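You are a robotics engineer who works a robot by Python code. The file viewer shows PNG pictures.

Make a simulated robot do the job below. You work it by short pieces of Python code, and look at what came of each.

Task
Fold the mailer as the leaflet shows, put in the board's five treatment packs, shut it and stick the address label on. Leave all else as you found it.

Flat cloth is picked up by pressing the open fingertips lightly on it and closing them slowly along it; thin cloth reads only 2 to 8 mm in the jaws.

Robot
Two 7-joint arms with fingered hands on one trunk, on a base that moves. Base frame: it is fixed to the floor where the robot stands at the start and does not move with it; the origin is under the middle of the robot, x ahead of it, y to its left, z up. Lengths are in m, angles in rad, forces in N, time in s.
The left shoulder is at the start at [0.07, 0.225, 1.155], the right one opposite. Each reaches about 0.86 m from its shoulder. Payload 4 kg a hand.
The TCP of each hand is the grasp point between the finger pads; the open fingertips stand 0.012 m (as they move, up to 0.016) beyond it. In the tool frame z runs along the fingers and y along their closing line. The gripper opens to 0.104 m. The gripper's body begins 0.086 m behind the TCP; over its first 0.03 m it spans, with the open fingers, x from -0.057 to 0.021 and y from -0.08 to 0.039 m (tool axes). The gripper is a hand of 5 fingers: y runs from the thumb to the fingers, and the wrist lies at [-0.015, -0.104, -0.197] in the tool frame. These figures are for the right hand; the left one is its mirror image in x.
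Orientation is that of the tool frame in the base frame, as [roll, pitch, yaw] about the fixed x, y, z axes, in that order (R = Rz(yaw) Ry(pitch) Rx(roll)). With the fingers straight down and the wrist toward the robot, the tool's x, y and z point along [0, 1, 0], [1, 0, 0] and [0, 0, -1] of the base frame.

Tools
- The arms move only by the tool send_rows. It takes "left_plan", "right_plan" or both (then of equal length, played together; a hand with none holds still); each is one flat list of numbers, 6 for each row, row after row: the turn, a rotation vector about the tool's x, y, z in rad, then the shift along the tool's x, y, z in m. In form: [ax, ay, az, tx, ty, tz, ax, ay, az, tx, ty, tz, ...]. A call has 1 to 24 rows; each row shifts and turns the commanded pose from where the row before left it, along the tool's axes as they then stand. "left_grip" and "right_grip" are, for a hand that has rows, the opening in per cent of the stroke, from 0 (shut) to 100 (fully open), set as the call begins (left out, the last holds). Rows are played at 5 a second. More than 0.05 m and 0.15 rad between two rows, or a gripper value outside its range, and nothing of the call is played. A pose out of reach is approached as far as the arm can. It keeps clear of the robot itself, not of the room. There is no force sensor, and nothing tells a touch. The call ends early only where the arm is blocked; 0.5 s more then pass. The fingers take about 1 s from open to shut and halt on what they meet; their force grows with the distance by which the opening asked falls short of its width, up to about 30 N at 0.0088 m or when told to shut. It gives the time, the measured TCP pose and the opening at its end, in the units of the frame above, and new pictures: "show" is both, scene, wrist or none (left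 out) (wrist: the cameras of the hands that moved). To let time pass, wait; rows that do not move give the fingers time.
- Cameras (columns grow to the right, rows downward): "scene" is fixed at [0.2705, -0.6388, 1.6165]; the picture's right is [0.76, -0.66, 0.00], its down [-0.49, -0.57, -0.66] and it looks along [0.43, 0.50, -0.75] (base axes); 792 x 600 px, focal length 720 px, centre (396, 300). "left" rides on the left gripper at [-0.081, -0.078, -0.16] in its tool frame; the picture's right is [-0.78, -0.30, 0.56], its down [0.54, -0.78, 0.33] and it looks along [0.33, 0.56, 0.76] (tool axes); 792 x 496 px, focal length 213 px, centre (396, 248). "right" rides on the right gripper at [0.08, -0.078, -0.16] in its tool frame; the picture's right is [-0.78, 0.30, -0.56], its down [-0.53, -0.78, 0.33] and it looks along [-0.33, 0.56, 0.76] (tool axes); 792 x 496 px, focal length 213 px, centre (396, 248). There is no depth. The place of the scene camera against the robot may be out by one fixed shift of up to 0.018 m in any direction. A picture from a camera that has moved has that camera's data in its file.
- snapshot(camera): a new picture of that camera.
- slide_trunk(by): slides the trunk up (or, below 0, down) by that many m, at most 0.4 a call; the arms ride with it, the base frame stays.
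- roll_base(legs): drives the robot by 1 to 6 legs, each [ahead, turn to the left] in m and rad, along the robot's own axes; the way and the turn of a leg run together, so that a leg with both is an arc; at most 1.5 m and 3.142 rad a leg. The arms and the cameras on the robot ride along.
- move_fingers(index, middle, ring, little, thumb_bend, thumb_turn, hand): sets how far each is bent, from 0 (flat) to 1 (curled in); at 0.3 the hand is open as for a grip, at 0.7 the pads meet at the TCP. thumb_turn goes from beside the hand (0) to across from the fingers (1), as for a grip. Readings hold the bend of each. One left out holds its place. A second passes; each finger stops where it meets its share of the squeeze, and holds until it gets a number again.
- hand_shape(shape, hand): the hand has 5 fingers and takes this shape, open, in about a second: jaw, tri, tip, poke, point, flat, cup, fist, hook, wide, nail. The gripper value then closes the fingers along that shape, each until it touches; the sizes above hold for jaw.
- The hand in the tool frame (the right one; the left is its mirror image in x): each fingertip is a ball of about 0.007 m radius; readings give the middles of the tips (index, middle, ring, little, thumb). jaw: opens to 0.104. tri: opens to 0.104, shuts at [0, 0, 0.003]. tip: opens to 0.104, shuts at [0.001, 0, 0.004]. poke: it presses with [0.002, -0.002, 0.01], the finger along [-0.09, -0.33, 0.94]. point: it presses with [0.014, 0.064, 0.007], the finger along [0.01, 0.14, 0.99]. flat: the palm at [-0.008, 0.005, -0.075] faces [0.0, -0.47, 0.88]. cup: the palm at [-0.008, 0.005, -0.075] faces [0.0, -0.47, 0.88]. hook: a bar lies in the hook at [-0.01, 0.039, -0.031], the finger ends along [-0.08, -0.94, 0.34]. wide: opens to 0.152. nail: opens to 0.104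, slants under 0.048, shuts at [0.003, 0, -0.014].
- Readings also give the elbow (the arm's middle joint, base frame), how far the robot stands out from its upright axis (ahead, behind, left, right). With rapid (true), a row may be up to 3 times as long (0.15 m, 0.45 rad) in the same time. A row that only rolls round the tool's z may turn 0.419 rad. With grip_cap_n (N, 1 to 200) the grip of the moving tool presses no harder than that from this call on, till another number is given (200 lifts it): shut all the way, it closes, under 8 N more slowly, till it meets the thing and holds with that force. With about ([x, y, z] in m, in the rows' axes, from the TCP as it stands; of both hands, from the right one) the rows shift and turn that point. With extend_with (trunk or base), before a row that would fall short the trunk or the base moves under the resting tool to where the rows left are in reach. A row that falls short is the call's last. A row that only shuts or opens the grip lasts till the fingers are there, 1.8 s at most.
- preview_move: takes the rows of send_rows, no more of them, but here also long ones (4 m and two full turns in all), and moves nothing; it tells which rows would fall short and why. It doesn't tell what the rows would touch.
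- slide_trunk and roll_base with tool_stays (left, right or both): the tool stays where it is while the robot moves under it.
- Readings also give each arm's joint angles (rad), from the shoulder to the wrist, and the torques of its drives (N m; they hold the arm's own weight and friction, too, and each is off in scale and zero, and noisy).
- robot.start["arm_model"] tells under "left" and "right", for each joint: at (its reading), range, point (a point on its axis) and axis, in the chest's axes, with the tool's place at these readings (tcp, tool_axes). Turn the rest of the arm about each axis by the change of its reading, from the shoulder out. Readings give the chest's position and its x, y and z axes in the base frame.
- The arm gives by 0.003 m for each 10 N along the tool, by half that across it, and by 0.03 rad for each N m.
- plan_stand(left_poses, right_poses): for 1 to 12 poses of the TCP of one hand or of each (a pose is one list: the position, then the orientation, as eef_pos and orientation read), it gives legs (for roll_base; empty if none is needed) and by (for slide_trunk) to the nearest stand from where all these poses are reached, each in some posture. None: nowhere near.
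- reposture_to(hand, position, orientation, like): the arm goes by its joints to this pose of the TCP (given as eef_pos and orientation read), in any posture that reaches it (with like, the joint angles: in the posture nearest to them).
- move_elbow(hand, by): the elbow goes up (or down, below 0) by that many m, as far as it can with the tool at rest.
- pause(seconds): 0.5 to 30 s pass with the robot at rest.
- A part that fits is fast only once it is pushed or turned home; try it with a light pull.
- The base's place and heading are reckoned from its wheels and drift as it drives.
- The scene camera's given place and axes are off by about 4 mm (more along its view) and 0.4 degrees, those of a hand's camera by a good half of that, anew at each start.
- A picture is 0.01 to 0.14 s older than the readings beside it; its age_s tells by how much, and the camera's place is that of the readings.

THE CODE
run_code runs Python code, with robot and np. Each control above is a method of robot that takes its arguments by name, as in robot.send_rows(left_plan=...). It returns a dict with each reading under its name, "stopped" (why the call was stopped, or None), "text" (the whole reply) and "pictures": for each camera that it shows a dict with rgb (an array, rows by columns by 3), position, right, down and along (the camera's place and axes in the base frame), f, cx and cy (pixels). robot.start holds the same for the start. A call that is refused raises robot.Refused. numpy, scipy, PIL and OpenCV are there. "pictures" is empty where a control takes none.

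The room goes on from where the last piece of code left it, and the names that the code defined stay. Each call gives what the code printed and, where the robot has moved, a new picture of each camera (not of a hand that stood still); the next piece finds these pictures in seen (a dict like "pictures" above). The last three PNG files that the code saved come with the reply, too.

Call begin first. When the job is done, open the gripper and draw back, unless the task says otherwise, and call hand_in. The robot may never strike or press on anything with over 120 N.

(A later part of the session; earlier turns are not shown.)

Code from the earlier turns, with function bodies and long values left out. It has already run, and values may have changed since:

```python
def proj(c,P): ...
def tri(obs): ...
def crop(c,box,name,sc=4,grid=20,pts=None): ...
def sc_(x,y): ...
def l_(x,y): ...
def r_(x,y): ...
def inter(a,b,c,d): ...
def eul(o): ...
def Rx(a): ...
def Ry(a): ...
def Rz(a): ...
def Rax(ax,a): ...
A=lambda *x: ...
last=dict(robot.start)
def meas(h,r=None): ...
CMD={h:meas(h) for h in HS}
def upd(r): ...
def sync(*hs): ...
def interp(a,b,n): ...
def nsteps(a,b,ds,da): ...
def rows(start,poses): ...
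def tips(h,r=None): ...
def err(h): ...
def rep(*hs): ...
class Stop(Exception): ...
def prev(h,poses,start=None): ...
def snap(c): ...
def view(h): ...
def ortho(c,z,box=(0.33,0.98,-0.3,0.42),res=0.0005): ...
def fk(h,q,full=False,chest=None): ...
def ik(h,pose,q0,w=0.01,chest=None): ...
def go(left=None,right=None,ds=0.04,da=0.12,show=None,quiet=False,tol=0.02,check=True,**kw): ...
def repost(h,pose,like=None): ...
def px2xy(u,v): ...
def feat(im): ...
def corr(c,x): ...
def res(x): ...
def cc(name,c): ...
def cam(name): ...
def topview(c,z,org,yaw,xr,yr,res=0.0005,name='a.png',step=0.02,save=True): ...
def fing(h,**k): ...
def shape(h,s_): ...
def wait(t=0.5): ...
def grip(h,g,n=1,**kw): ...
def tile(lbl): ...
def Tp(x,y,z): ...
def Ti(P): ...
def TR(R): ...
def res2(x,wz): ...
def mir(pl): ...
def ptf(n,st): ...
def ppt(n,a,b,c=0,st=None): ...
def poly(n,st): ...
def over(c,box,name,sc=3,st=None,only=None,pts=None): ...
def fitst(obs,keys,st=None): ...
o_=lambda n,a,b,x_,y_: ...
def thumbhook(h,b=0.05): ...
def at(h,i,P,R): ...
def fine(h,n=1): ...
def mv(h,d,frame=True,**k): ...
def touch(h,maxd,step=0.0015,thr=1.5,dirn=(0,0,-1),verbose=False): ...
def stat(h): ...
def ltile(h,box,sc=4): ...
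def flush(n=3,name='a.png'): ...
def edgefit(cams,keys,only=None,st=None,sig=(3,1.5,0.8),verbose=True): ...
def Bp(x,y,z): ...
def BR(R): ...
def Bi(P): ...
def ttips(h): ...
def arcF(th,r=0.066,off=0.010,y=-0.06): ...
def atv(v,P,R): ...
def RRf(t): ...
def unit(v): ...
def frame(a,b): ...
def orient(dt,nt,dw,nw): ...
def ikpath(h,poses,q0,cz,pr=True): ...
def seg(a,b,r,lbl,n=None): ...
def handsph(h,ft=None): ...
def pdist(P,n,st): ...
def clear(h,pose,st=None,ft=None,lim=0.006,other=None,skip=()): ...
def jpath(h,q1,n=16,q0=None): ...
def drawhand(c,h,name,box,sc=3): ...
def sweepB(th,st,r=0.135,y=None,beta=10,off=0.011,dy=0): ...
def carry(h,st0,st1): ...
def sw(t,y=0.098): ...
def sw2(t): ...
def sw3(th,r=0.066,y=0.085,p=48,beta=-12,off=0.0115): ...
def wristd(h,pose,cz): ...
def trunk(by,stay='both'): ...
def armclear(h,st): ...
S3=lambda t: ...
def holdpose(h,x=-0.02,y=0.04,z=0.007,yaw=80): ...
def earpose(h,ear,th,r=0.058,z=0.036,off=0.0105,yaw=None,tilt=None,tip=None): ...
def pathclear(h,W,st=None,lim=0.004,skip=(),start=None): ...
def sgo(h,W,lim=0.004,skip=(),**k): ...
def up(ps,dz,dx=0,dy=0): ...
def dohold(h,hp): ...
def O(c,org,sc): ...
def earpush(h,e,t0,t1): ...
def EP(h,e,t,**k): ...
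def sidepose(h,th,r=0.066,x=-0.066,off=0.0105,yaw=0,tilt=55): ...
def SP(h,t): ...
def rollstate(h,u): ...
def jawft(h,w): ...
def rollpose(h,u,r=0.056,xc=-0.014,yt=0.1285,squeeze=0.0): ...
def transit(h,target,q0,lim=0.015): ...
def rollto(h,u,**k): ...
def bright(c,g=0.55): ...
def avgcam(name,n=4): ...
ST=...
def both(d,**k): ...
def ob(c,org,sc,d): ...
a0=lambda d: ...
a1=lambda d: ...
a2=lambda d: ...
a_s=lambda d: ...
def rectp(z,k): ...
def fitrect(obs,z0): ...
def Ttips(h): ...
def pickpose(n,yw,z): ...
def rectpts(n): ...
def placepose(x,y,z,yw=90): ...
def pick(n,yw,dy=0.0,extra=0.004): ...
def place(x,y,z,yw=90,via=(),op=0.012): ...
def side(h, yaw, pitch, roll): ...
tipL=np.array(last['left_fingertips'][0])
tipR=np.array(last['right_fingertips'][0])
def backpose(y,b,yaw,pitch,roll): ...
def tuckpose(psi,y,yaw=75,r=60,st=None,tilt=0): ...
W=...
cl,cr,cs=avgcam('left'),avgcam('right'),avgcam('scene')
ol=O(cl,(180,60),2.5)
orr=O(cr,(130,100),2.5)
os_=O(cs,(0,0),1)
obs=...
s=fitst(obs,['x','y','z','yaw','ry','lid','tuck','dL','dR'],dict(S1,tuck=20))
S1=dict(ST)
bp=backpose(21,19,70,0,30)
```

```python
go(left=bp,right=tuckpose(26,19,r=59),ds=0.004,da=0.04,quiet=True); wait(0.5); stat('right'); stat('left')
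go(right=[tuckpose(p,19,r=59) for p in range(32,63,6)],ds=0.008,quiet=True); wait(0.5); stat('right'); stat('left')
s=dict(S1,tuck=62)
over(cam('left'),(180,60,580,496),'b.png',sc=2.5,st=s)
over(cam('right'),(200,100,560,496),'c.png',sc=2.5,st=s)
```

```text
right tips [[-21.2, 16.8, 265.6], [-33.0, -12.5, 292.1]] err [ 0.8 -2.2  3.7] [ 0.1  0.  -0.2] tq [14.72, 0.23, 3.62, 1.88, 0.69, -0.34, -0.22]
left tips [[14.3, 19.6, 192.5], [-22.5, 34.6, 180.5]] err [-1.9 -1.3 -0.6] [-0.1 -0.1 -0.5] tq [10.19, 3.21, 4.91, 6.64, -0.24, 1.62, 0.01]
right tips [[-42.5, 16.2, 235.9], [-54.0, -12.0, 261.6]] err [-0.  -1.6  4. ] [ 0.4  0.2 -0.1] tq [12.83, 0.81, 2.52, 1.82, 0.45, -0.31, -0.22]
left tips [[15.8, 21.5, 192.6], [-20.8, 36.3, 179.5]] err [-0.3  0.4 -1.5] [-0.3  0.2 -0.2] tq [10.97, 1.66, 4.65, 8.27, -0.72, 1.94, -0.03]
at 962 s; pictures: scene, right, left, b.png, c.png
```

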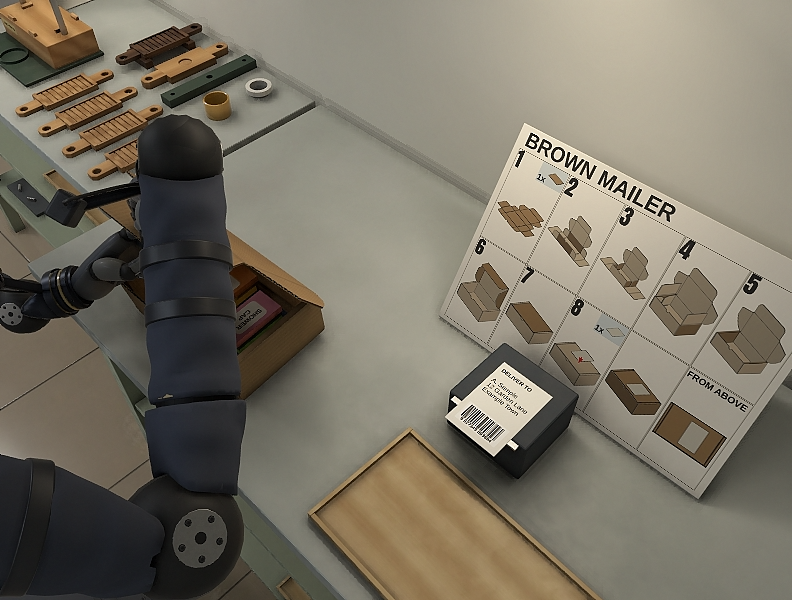

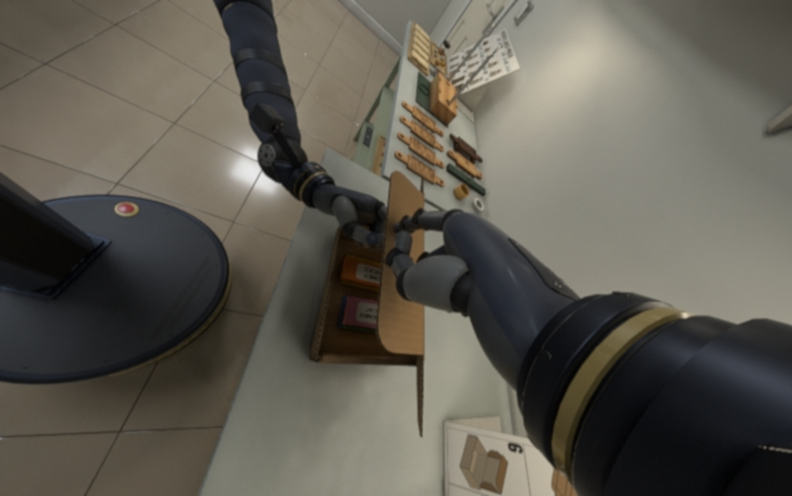

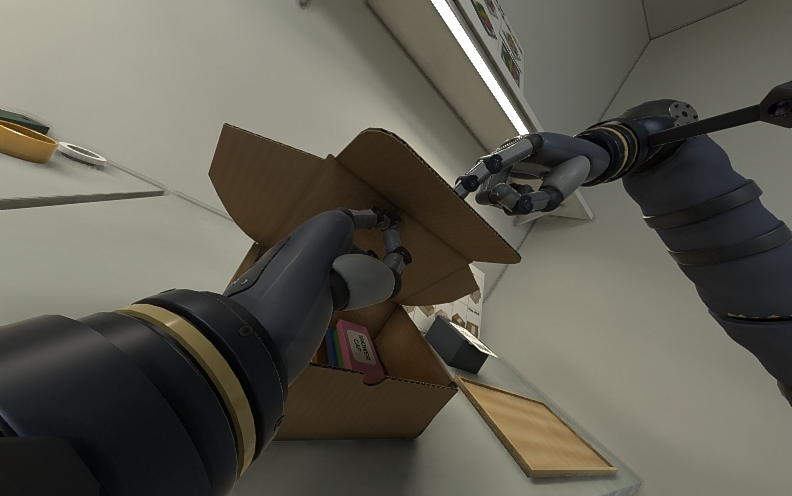

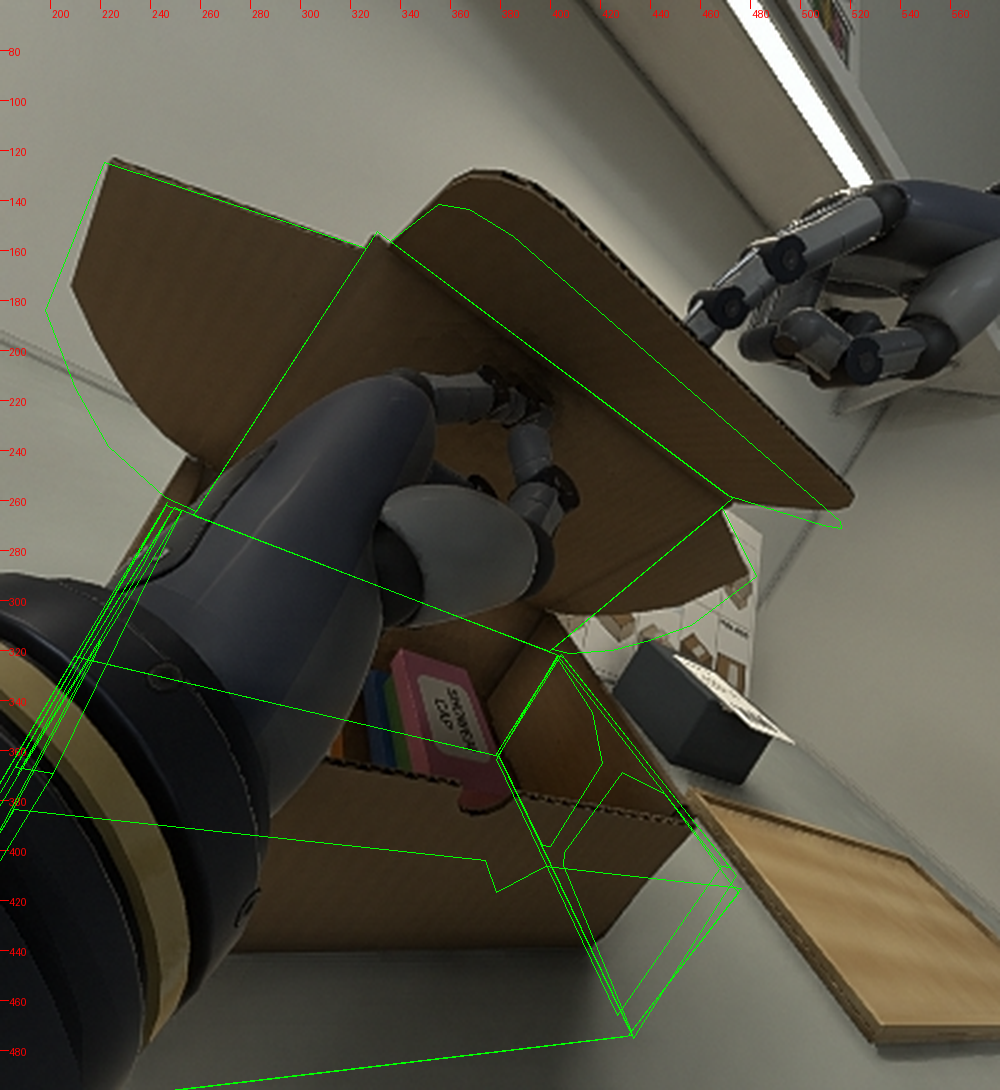

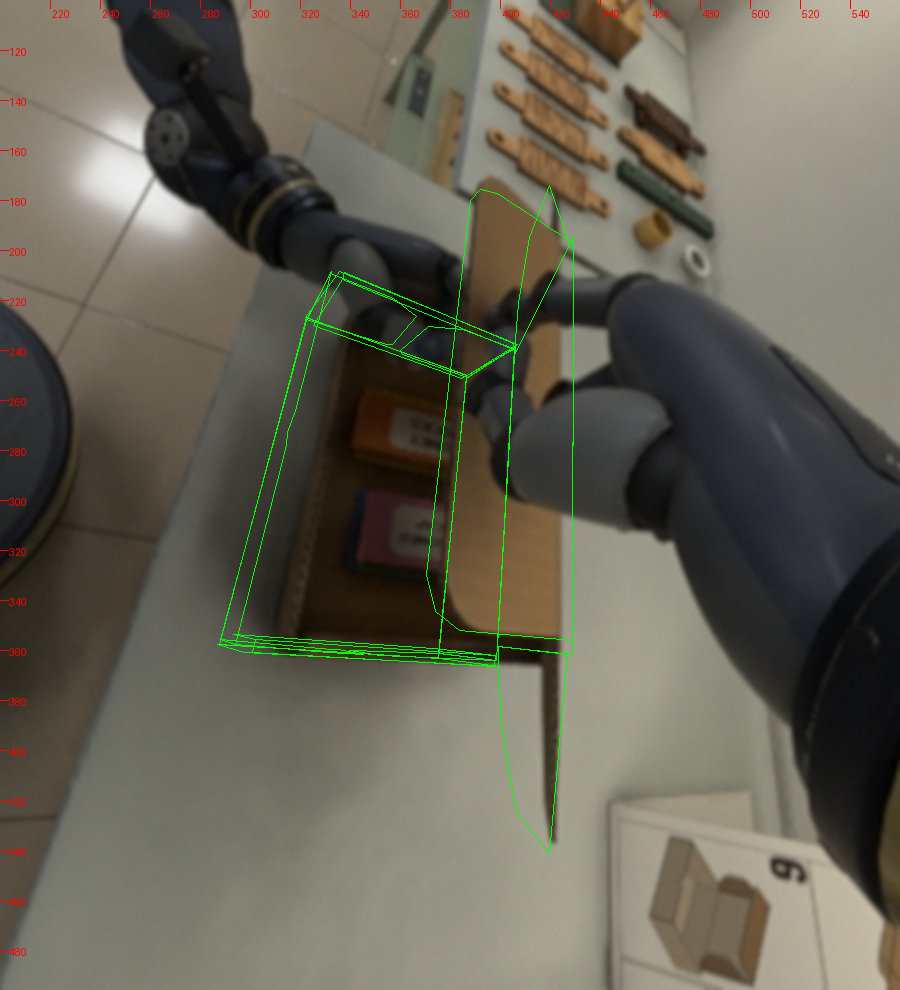

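```python
cl,cr,cs=avgcam('left'),avgcam('right'),avgcam('scene')
ol=O(cl,(180,60),2.5); orr=O(cr,(200,100),2.5); os_=O(cs,(0,0),1)
obs=[ol('lid',304,107,375,235),ol('lid',304,-107,730,497),ol('dL',274,176,113,160),ol('dL',220,176,70,287),ol('dR',274,-176,747,585),ol('F',-154.5,-115,697,827),ol('F',-76.5,-116,593,943),ol('SR',77.5,-196,548,612),
ol('tuck',371,97,478,172),ol('tuck',371,-97,853,496),orr('F',-154.5,-115,279,645),orr('dR',274,-176,553,843),orr('lid',304,-107,560,650),orr('tuck',371,-97,452,615),os_('SR',77.5,-119,325,329)]
s=fitst(obs,['x','y','z','yaw','ry','lid','tuck','dL','dR'],dict(S1,tuck=40))
over(cl,(180,60,580,496),'b.png',sc=2.5,st=s)
over(cr,(200,100,560,496),'c.png',sc=2.5,st=s)
over(cs,(70,150,350,440),'a.png',sc=3,st=s)
def contacts(s):
    for h in ('left','right'):
        p,R=meas(h); P=p+R@np.array(last[h+'_fingertips'][0]); Rr,t=ptf('lid' if h=='left' else 'tuck',s); print(h,((P-t)@Rr*1000).round(1))
contacts(s)
print(Ti(ppt('base',76.5,0,st=s)),Ti(ppt('base',-76.5,0,st=s)))
```

```text
{'x': -0.0068, 'y': -0.0271, 'z': 0.0076, 'yaw': 1.5, 'ry': -3.8, 'lid': 31.0, 'tuck': 39.1, 'dL': 0.8, 'dR': 2.7} res [-1.8  0.3 -0.3  2.3 -0.6 -0.3  0.6  0.3  2.  -3.1 -0.  -0.3 -0.8  2.4  1.8  2.2  3.  -0.7 -1.3  4.1  4.6  0.1 -1.5  1.4  2.8  0.   1.  -3.2 -0.3 -0.4]
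left [287.5  20.1  10.9]
right [365.8  14.7  -7.1]
[ 0.0695 -0.025   0.0126] [-0.0831 -0.0291  0.0025]
at 962 s; pictures: b.png, c.png, a.png
```

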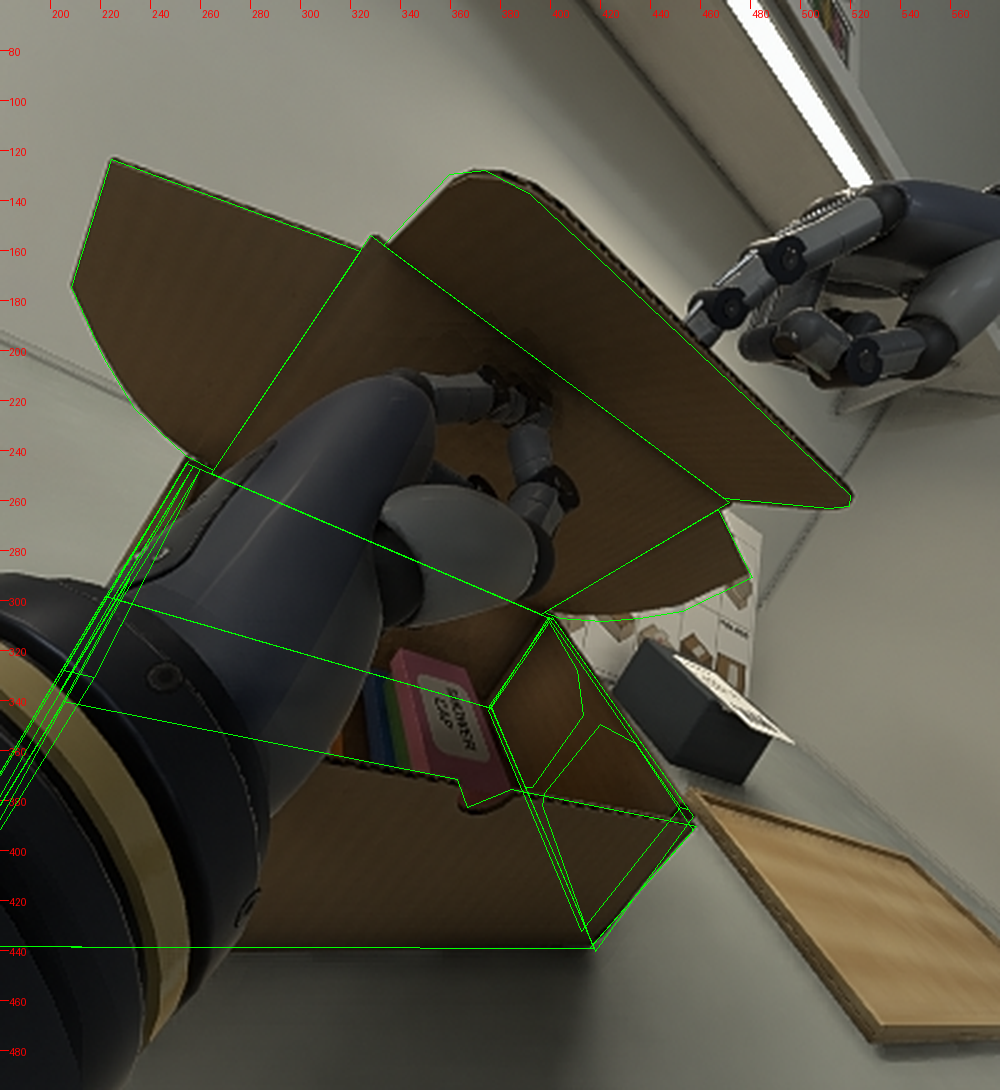

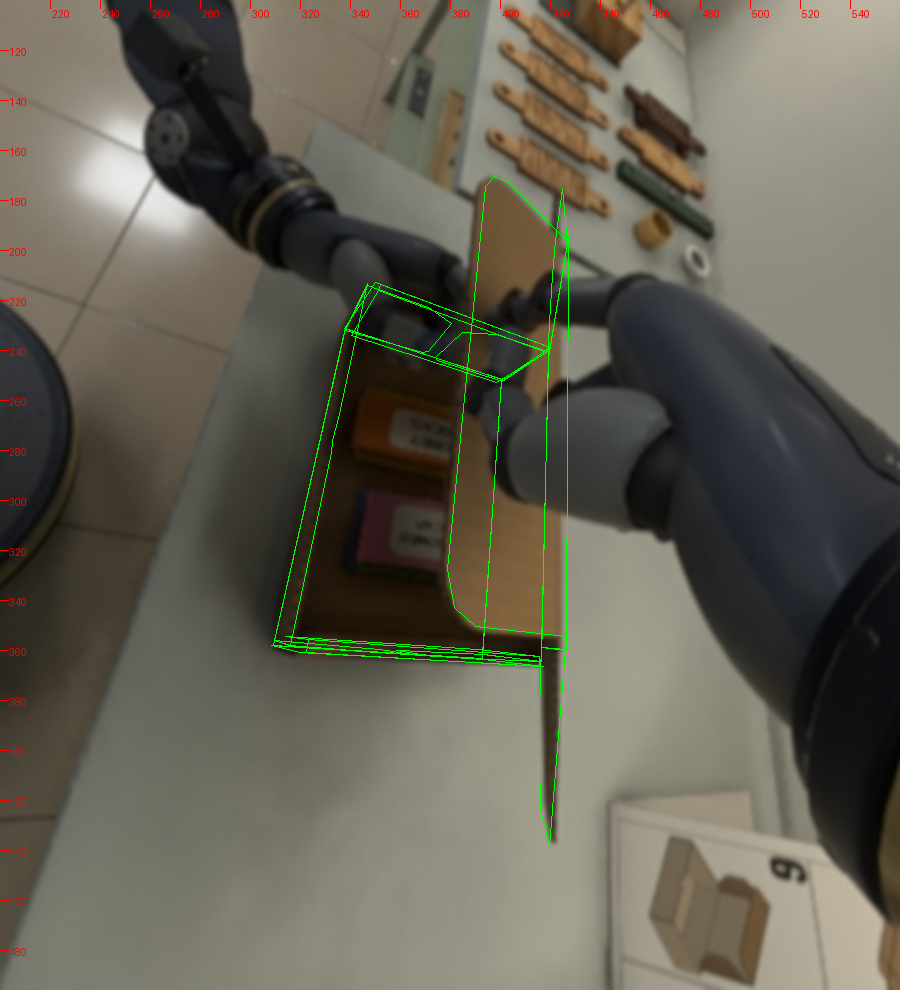

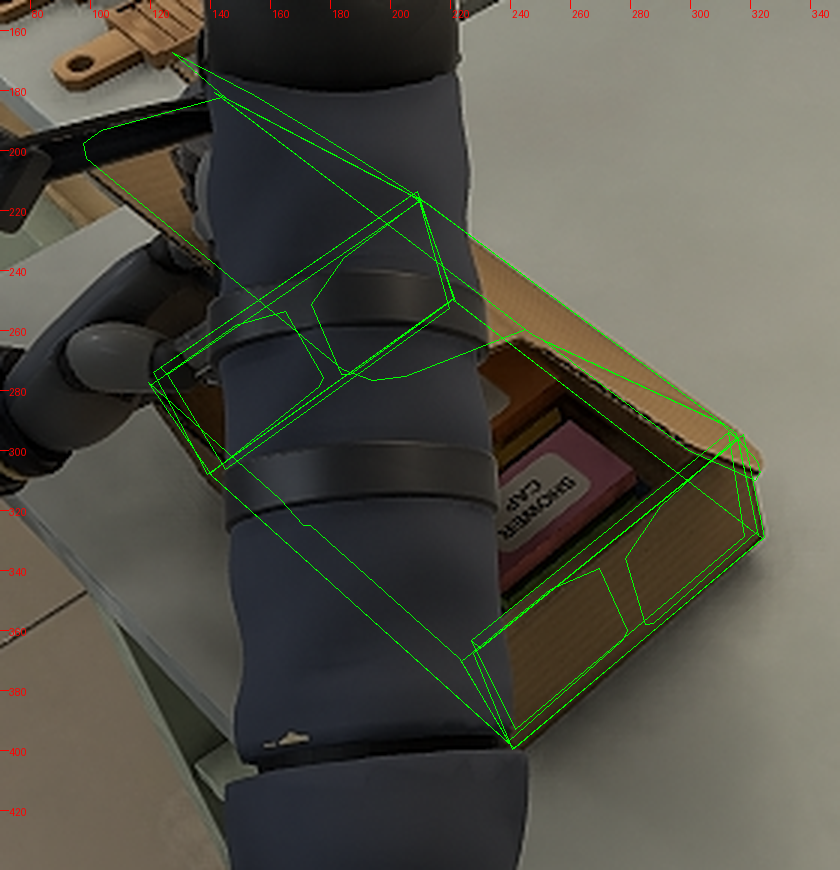

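```python
ST.update(x=-0.0065,y=-0.027,yaw=1.5,z=0,ry=0,B=90.5,lid=36,tuck=42,dL=5,dR=0)
S1=dict(ST)
bp=backpose(20,18,70,0,30); tp_=tuckpose(42,15,r=61)
print((bp[0]-CMD['left'][0])*1000,(tp_[0]-CMD['right'][0])*1000, clear('left',bp,lim=0.01))
path=[(36,42),(35,48),(33,55),(31,62),(29,69),(27,76),(25,83),(23,90)]
for l,p in path:
    s=dict(ST,lid=l,tuck=p); ps=tuckpose(p,15,r=61,st=s); print(l,p,(Bi(ps[0]+ps[1]@tipR)*1000).round(),clear('left',bp,s,lim=0.008,skip=('F',)))
```

```text
[  6.0744   1.2609 -15.5944] [ 2.7688 -2.1295 -9.635 ] {'palm/F': 4, 'index/lid': 4, 'index_tip/lid': 1, 'palm/eFL': 9, 'palm/SL': 10, 'palm/TL': 6, 'palm/IL': 8}
36 42 [-71.  15. 221.] {'index/lid': 4, 'index_tip/lid': 1, 'palm/TL': 6, 'palm/IL': 8}
35 48 [-71.  15. 217.] {'index/lid': 7, 'index_tip/lid': 4, 'palm/TL': 6, 'palm/IL': 8}
33 55 [-68.  15. 215.] {'palm/TL': 6, 'palm/IL': 8}
31 62 [-64.  15. 213.] {'palm/TL': 6, 'palm/IL': 8}
29 69 [-60.  15. 210.] {'palm/TL': 6, 'palm/IL': 8}
27 76 [-55.  15. 207.] {'palm/TL': 6, 'palm/IL': 8}
25 83 [-50.  15. 204.] {'palm/TL': 6, 'palm/IL': 8}
23 90 [-44.  15. 201.] {'palm/TL': 6, 'palm/IL': 8}
at 962 s; pictures: none, as the robot has not moved
```

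```python
bp=backpose(20,18,70,0,23)
go(left=bp,right=tp_,ds=0.004,da=0.04,quiet=True); wait(0.5); stat('right'); stat('left')
go(right=[tuckpose(p,15,r=61,st=dict(ST,lid=l)) for l,p in path[1:5]],ds=0.004,quiet=True); wait(0.5); stat('right'); stat('left')
s=dict(ST,lid=29,tuck=69)
over(cam('left'),(180,60,580,496),'b.png',sc=2.5,st=s)
over(cam('right'),(200,100,560,496),'c.png',sc=2.5,st=s)
```

```text
right tips [[-71.3, 12.5, 224.2], [-83.5, -16.6, 250.5]] err [-0.4 -2.3  2.8] [ 0.1  0.2 -0.1] tq [13.92, 1.09, 3.28, 1.72, 0.28, -0.23, -0.21]
left tips [[-10.2, 20.2, 178.7], [-48.5, 34.8, 169.3]] err [-1.1  0.4  0. ] [-0.1 -0.1  0. ] tq [9.19, 2.55, 3.4, 6.91, -0.54, 1.42, -0.01]
right tips [[-62.9, 12.3, 215.3], [-74.3, -16.2, 241.2]] err [-2.  -1.8  4.4] [0.4 0.2 0.2] tq [13.85, 1.14, 3.39, 1.22, -0.27, 0.06, -0.13]
left tips [[-10.2, 20.3, 178.7], [-48.6, 35.0, 169.4]] err [-1.2  0.5  0.1] [-0.2 -0.1 -0.1] tq [8.76, 2.65, 2.86, 7.41, -0.78, 1.29, -0.07]
at 966 s; pictures: scene, right, left, b.png, c.png
```

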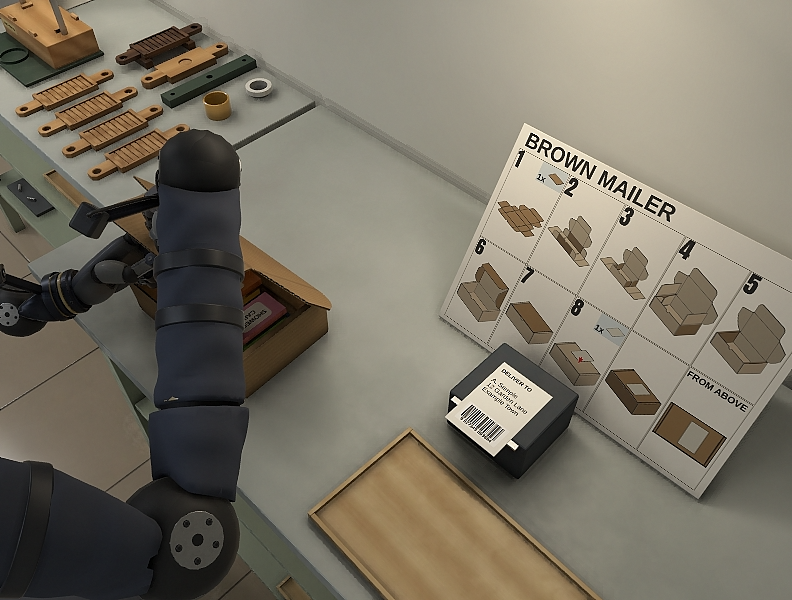

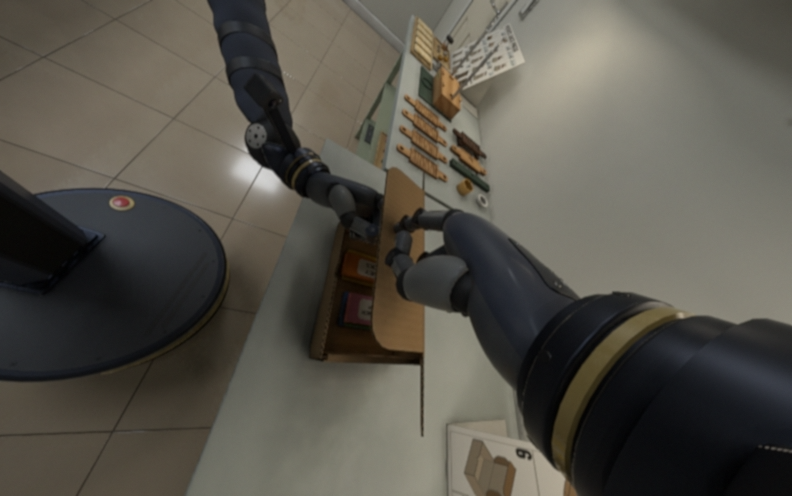

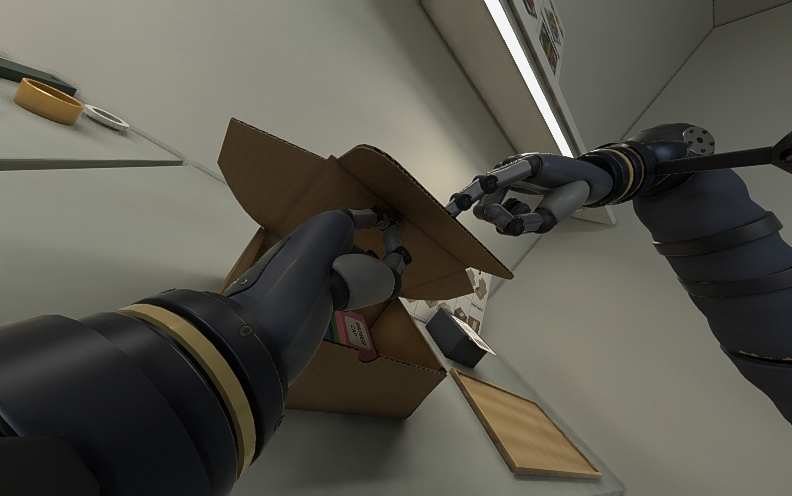

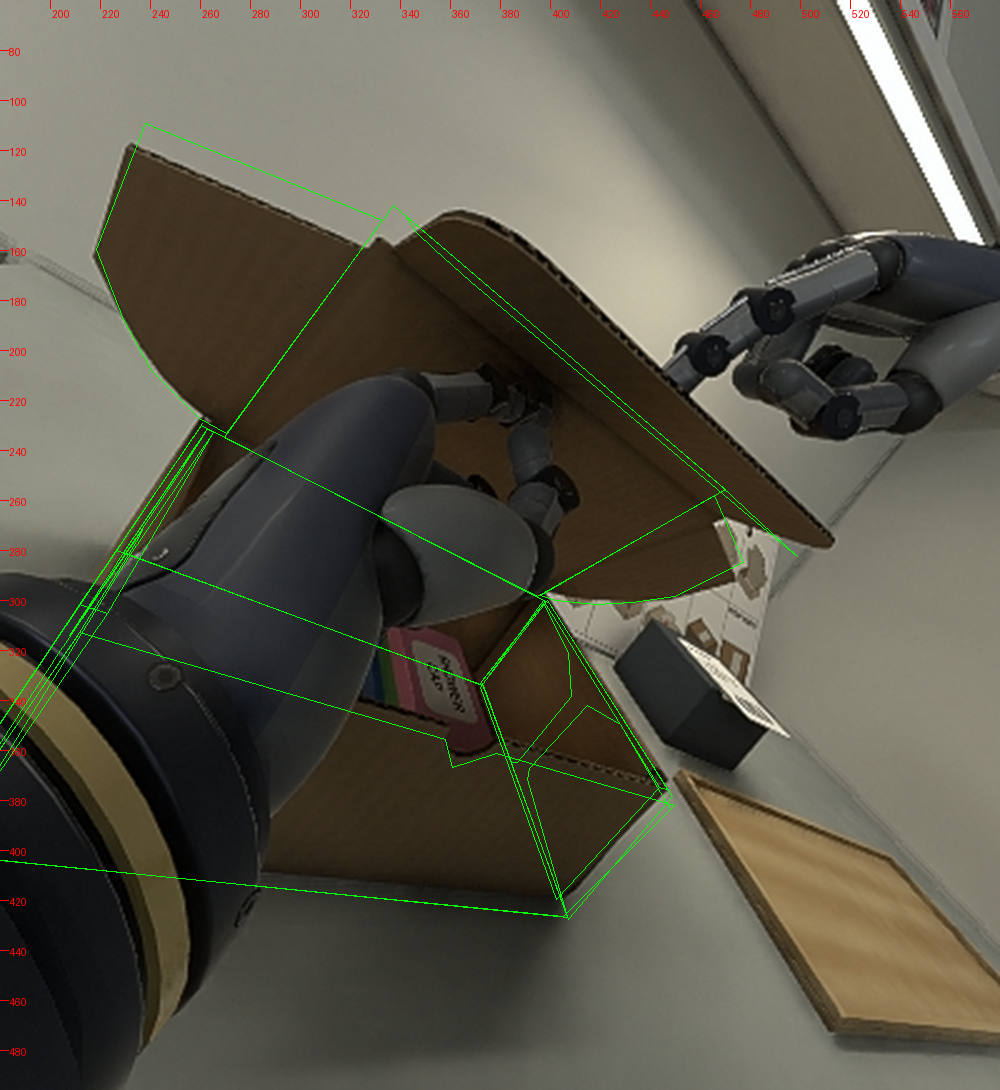

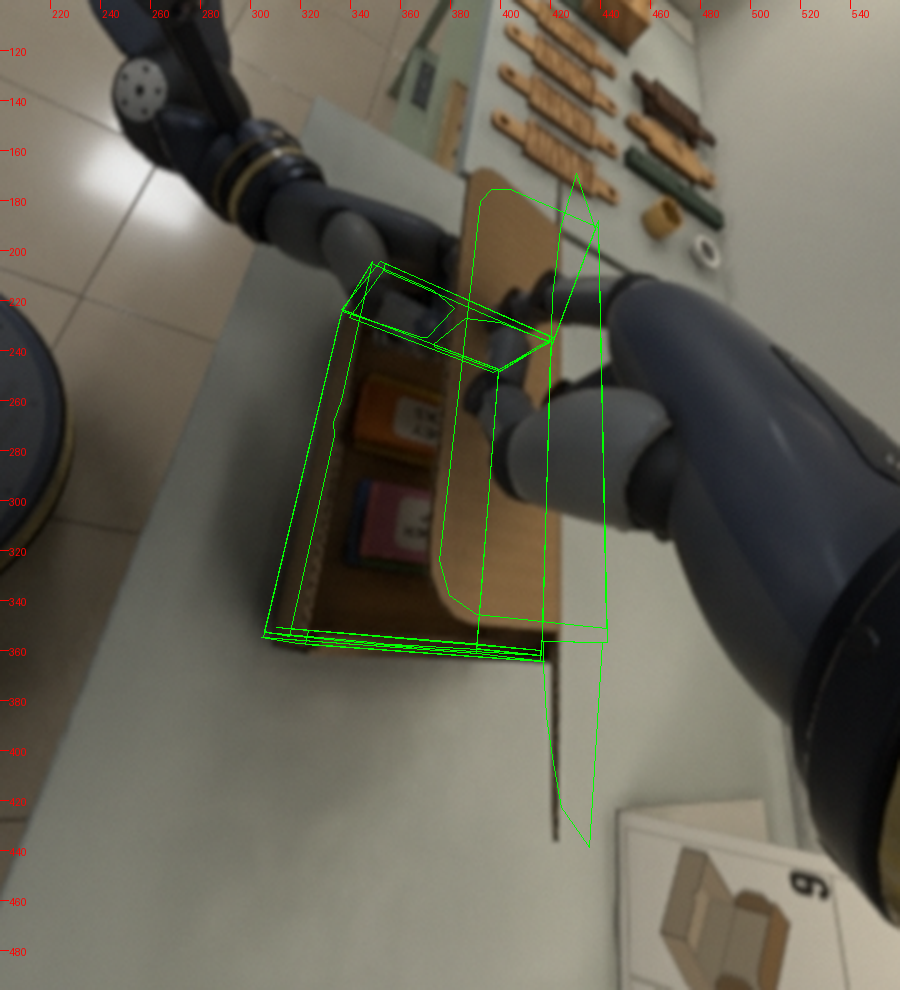

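```python
cl,cr,cs=avgcam('left'),avgcam('right'),avgcam('scene')
ol=O(cl,(180,60),2.5); orr=O(cr,(200,100),2.5); os_=O(cs,(0,0),1)
obs=[ol('lid',304,107,378,238),ol('dL',274,176,130,146),ol('dL',220,176,95,255),ol('dR',274,-176,738,565),ol('F',-154.5,-115,667,785),ol('F',-76.5,-116,563,897),ol('SR',77.5,-196,546,598),
ol('tuck',371,97,452,215),ol('tuck',371,-97,831,543),orr('F',-154.5,-115,305,648),orr('dR',274,-176,555,840),orr('lid',304,-107,556,640),orr('tuck',371,-97,442,605),os_('SR',77.5,-119,328,329)]
s=fitst(obs,['x','y','z','yaw','ry','lid','tuck','dL','dR'],dict(ST,tuck=50))
over(cs,(70,150,350,440),'a.png',sc=3,st=s)
contacts(s)
print(Ti(ppt('base',76.5,0,st=s)),Ti(ppt('base',-76.5,0,st=s)))
for p in (55,60,65,70,75,80): print(p,clear('left',CMD['left'],dict(s,tuck=p),lim=0.006,skip=('lid',)))
```

```text
{'x': 0.0007, 'y': -0.027, 'z': 0.0005, 'yaw': 1.4, 'ry': 1.3, 'lid': 38.8, 'tuck': 40.4, 'dL': 0.0, 'dR': -1.6} res [-1.6 -0.1 -0.1 -0.3  0.8  1.1  0.2  5.6 -0.2 -0.1 -0.6  0.3 -1.3 -1.2  5.1  0.7 -0.7  2.9  1.4 -4.1  3.1  0.3  3.3 -0.  -1.  -5.   1.3  2.8]
left [293.2  20.5  11.6]
right [362.2  12.4  -9.5]
[ 0.0772 -0.0251 -0.0012] [-0.0757 -0.0289  0.0021]
55 {}
60 {}
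65 {'index/tuck': 5}
70 {'palm/tuck': 2, 'index/tuck': 2, 'thumb/tuck': 3, 'thumb_tip/tuck': 4}
75 {'palm/tuck': -3, 'index/tuck': -4, 'thumb/tuck': -3, 'thumb_tip/tuck': 0}
80 {'palm/tuck': -9, 'index/tuck': -9, 'thumb/tuck': -8, 'thumb_tip/tuck': -4}
at 966 s; pictures: a.png
```

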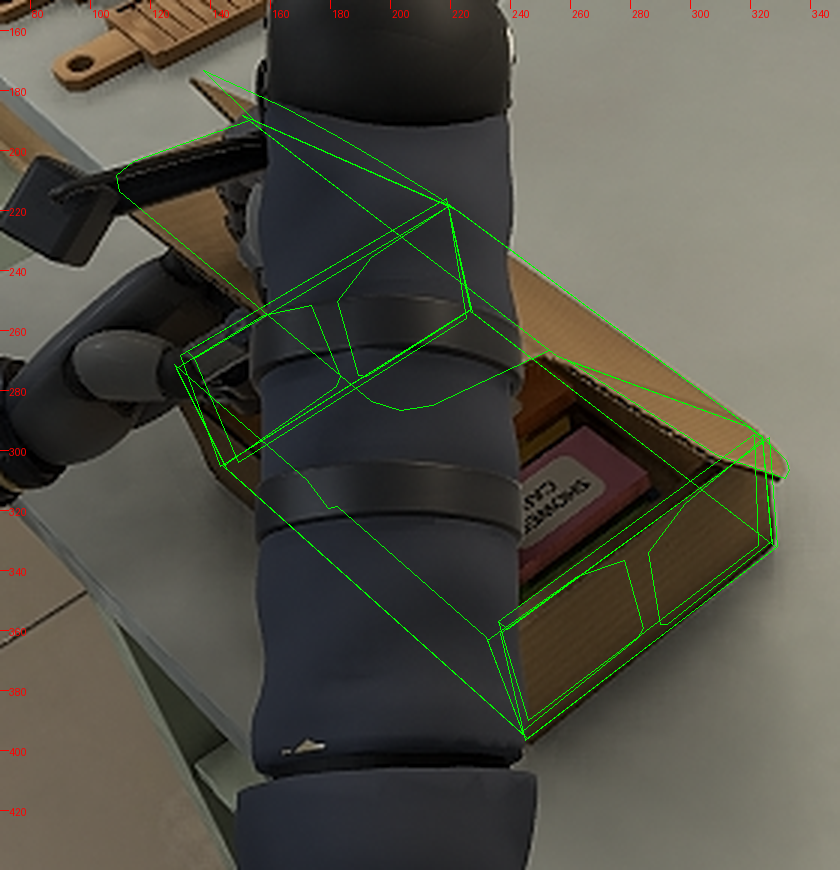

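```python
ST.update(x=0.0,y=-0.027,yaw=1.4,lid=39,tuck=42)
contacts(ST)
print((tuckpose(44,13,r=58)[0]-CMD['right'][0])*1000)
go(right=[tuckpose(p,14,r=59) for p in (47,52,57,62,67)],ds=0.004,quiet=True); wait(0.5); stat('right'); stat('left')
s=dict(ST,tuck=65)
over(cam('left'),(180,60,580,496),'b.png',sc=2.5,st=s)
over(cam('right'),(200,100,560,496),'c.png',sc=2.5,st=s)
```

```text
left [291.   20.5   7.1]
right [356.5  12.3 -14.5]
[-8.6275 -2.9769  8.5843]
right tips [[-80.9, 12.1, 201.8], [-93.3, -17.4, 226.6]] err [-1.2 -2.1  4.8] [0.3 0.  0.1] tq [12.7, 0.92, 2.77, 1.86, 0.16, -0.26, -0.17]
left tips [[-18.2, 21.6, 178.1], [-55.6, 35.5, 168.9]] err [-1.8  0.9 -0.3] [-0.3  0.2 -0. ] tq [9.99, 2.12, 4.17, 8.5, -0.81, 1.81, -0.15]
at 970 s; pictures: scene, right, b.png, c.png
```

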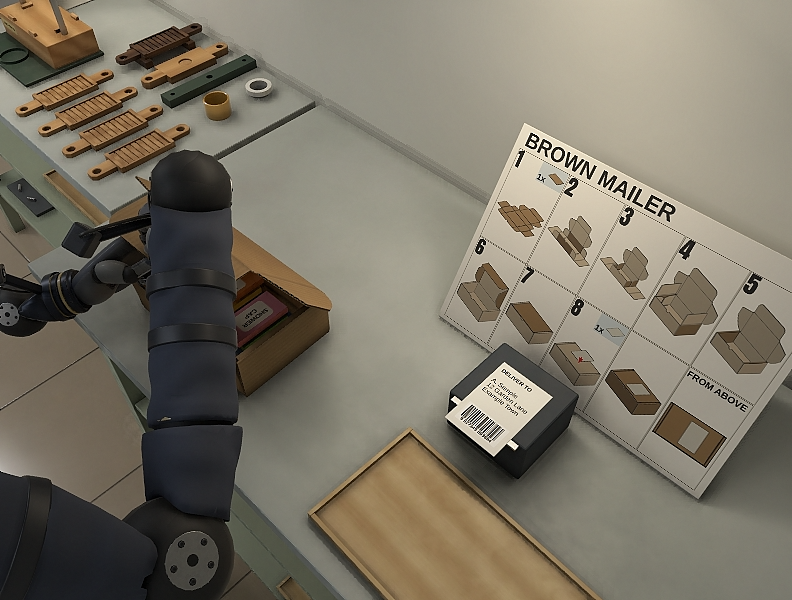

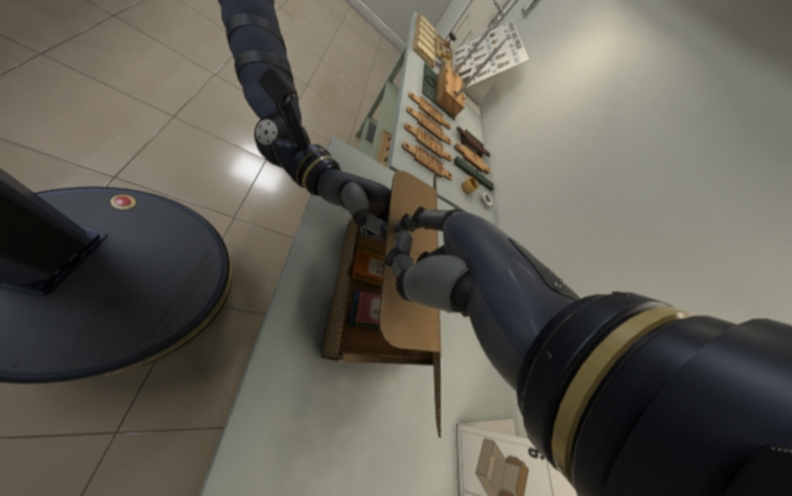

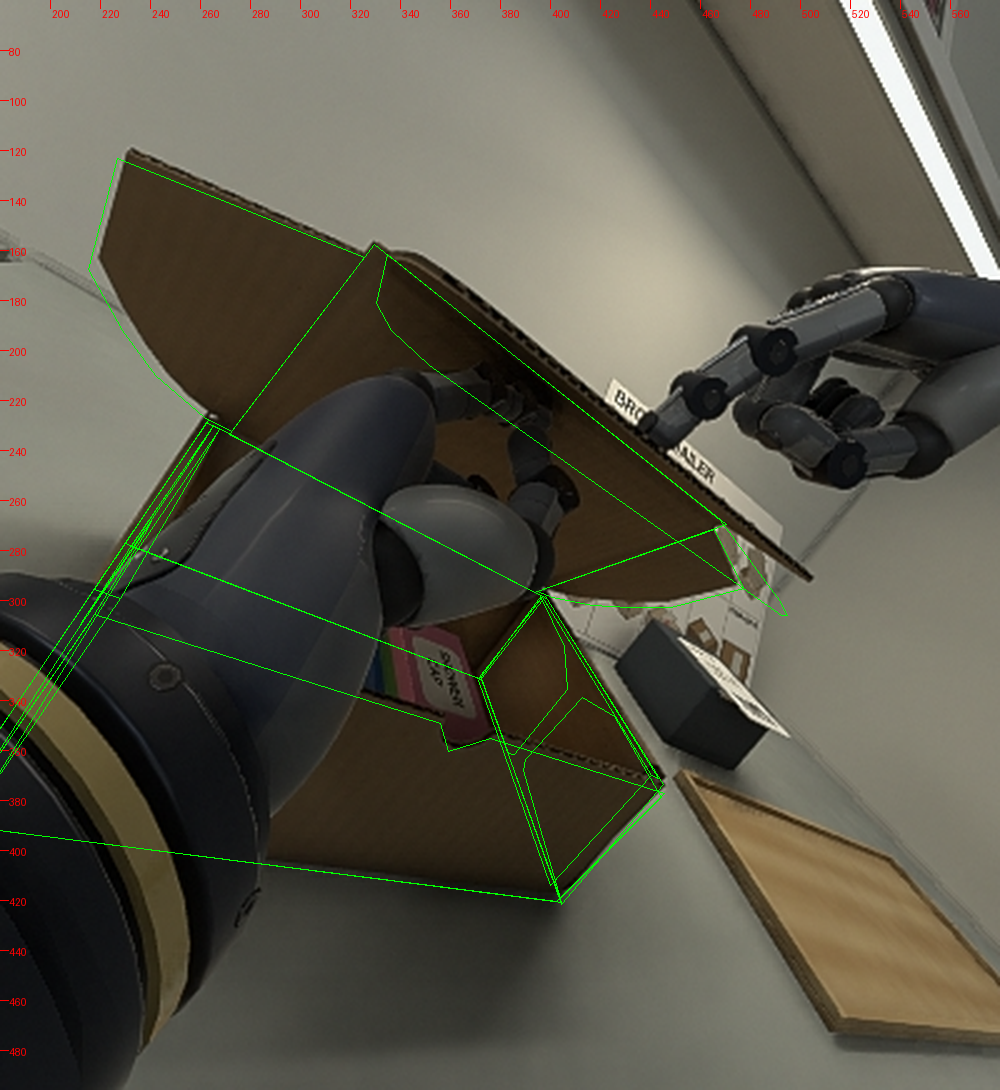

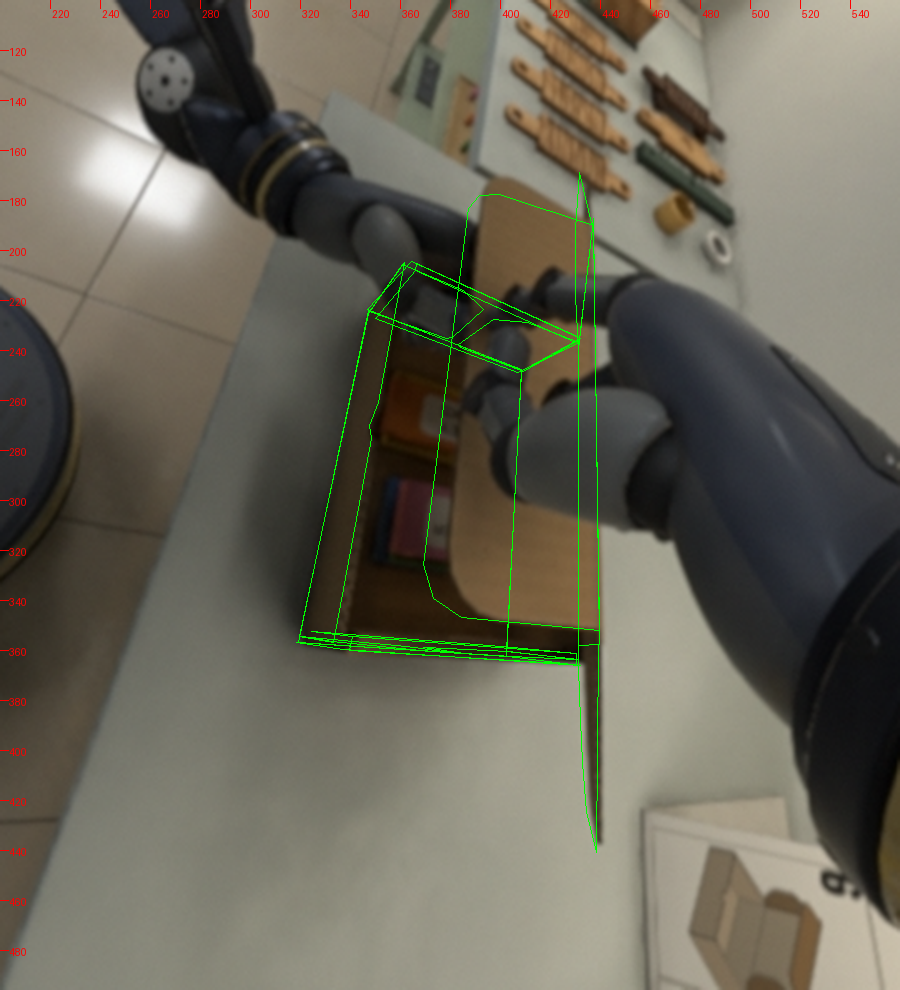

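```python
ST.update(x=0.001,lid=39); S1=dict(ST)
go(right=[tuckpose(p,14,r=60) for p in (61,65,69,72)],ds=0.004,quiet=True); wait(0.5); stat('right'); stat('left')
s=dict(ST,tuck=68); contacts(s)
over(cam('left'),(180,60,580,496),'b.png',sc=2.5,st=s)
over(cam('right'),(200,100,560,496),'c.png',sc=2.5,st=s)
```

```text
right tips [[-79.4, 13.1, 186.2], [-90.8, -16.0, 210.8]] err [ 0.9 -0.5  2.5] [0.3 0.2 0.2] tq [13.02, 1.04, 3.03, 1.78, 0.0, -0.28, -0.17]
left tips [[-17.3, 22.3, 178.9], [-55.9, 35.5, 168.9]] err [-1.   0.9 -0.3] [-0.3  0.   0.1] tq [9.99, 2.17, 3.28, 7.1, -0.78, 1.65, 0.01]
left [291.5  22.3   7.4]
right [363.1  13.1 -11.3]
at 972 s; pictures: scene, right, b.png, c.png
```

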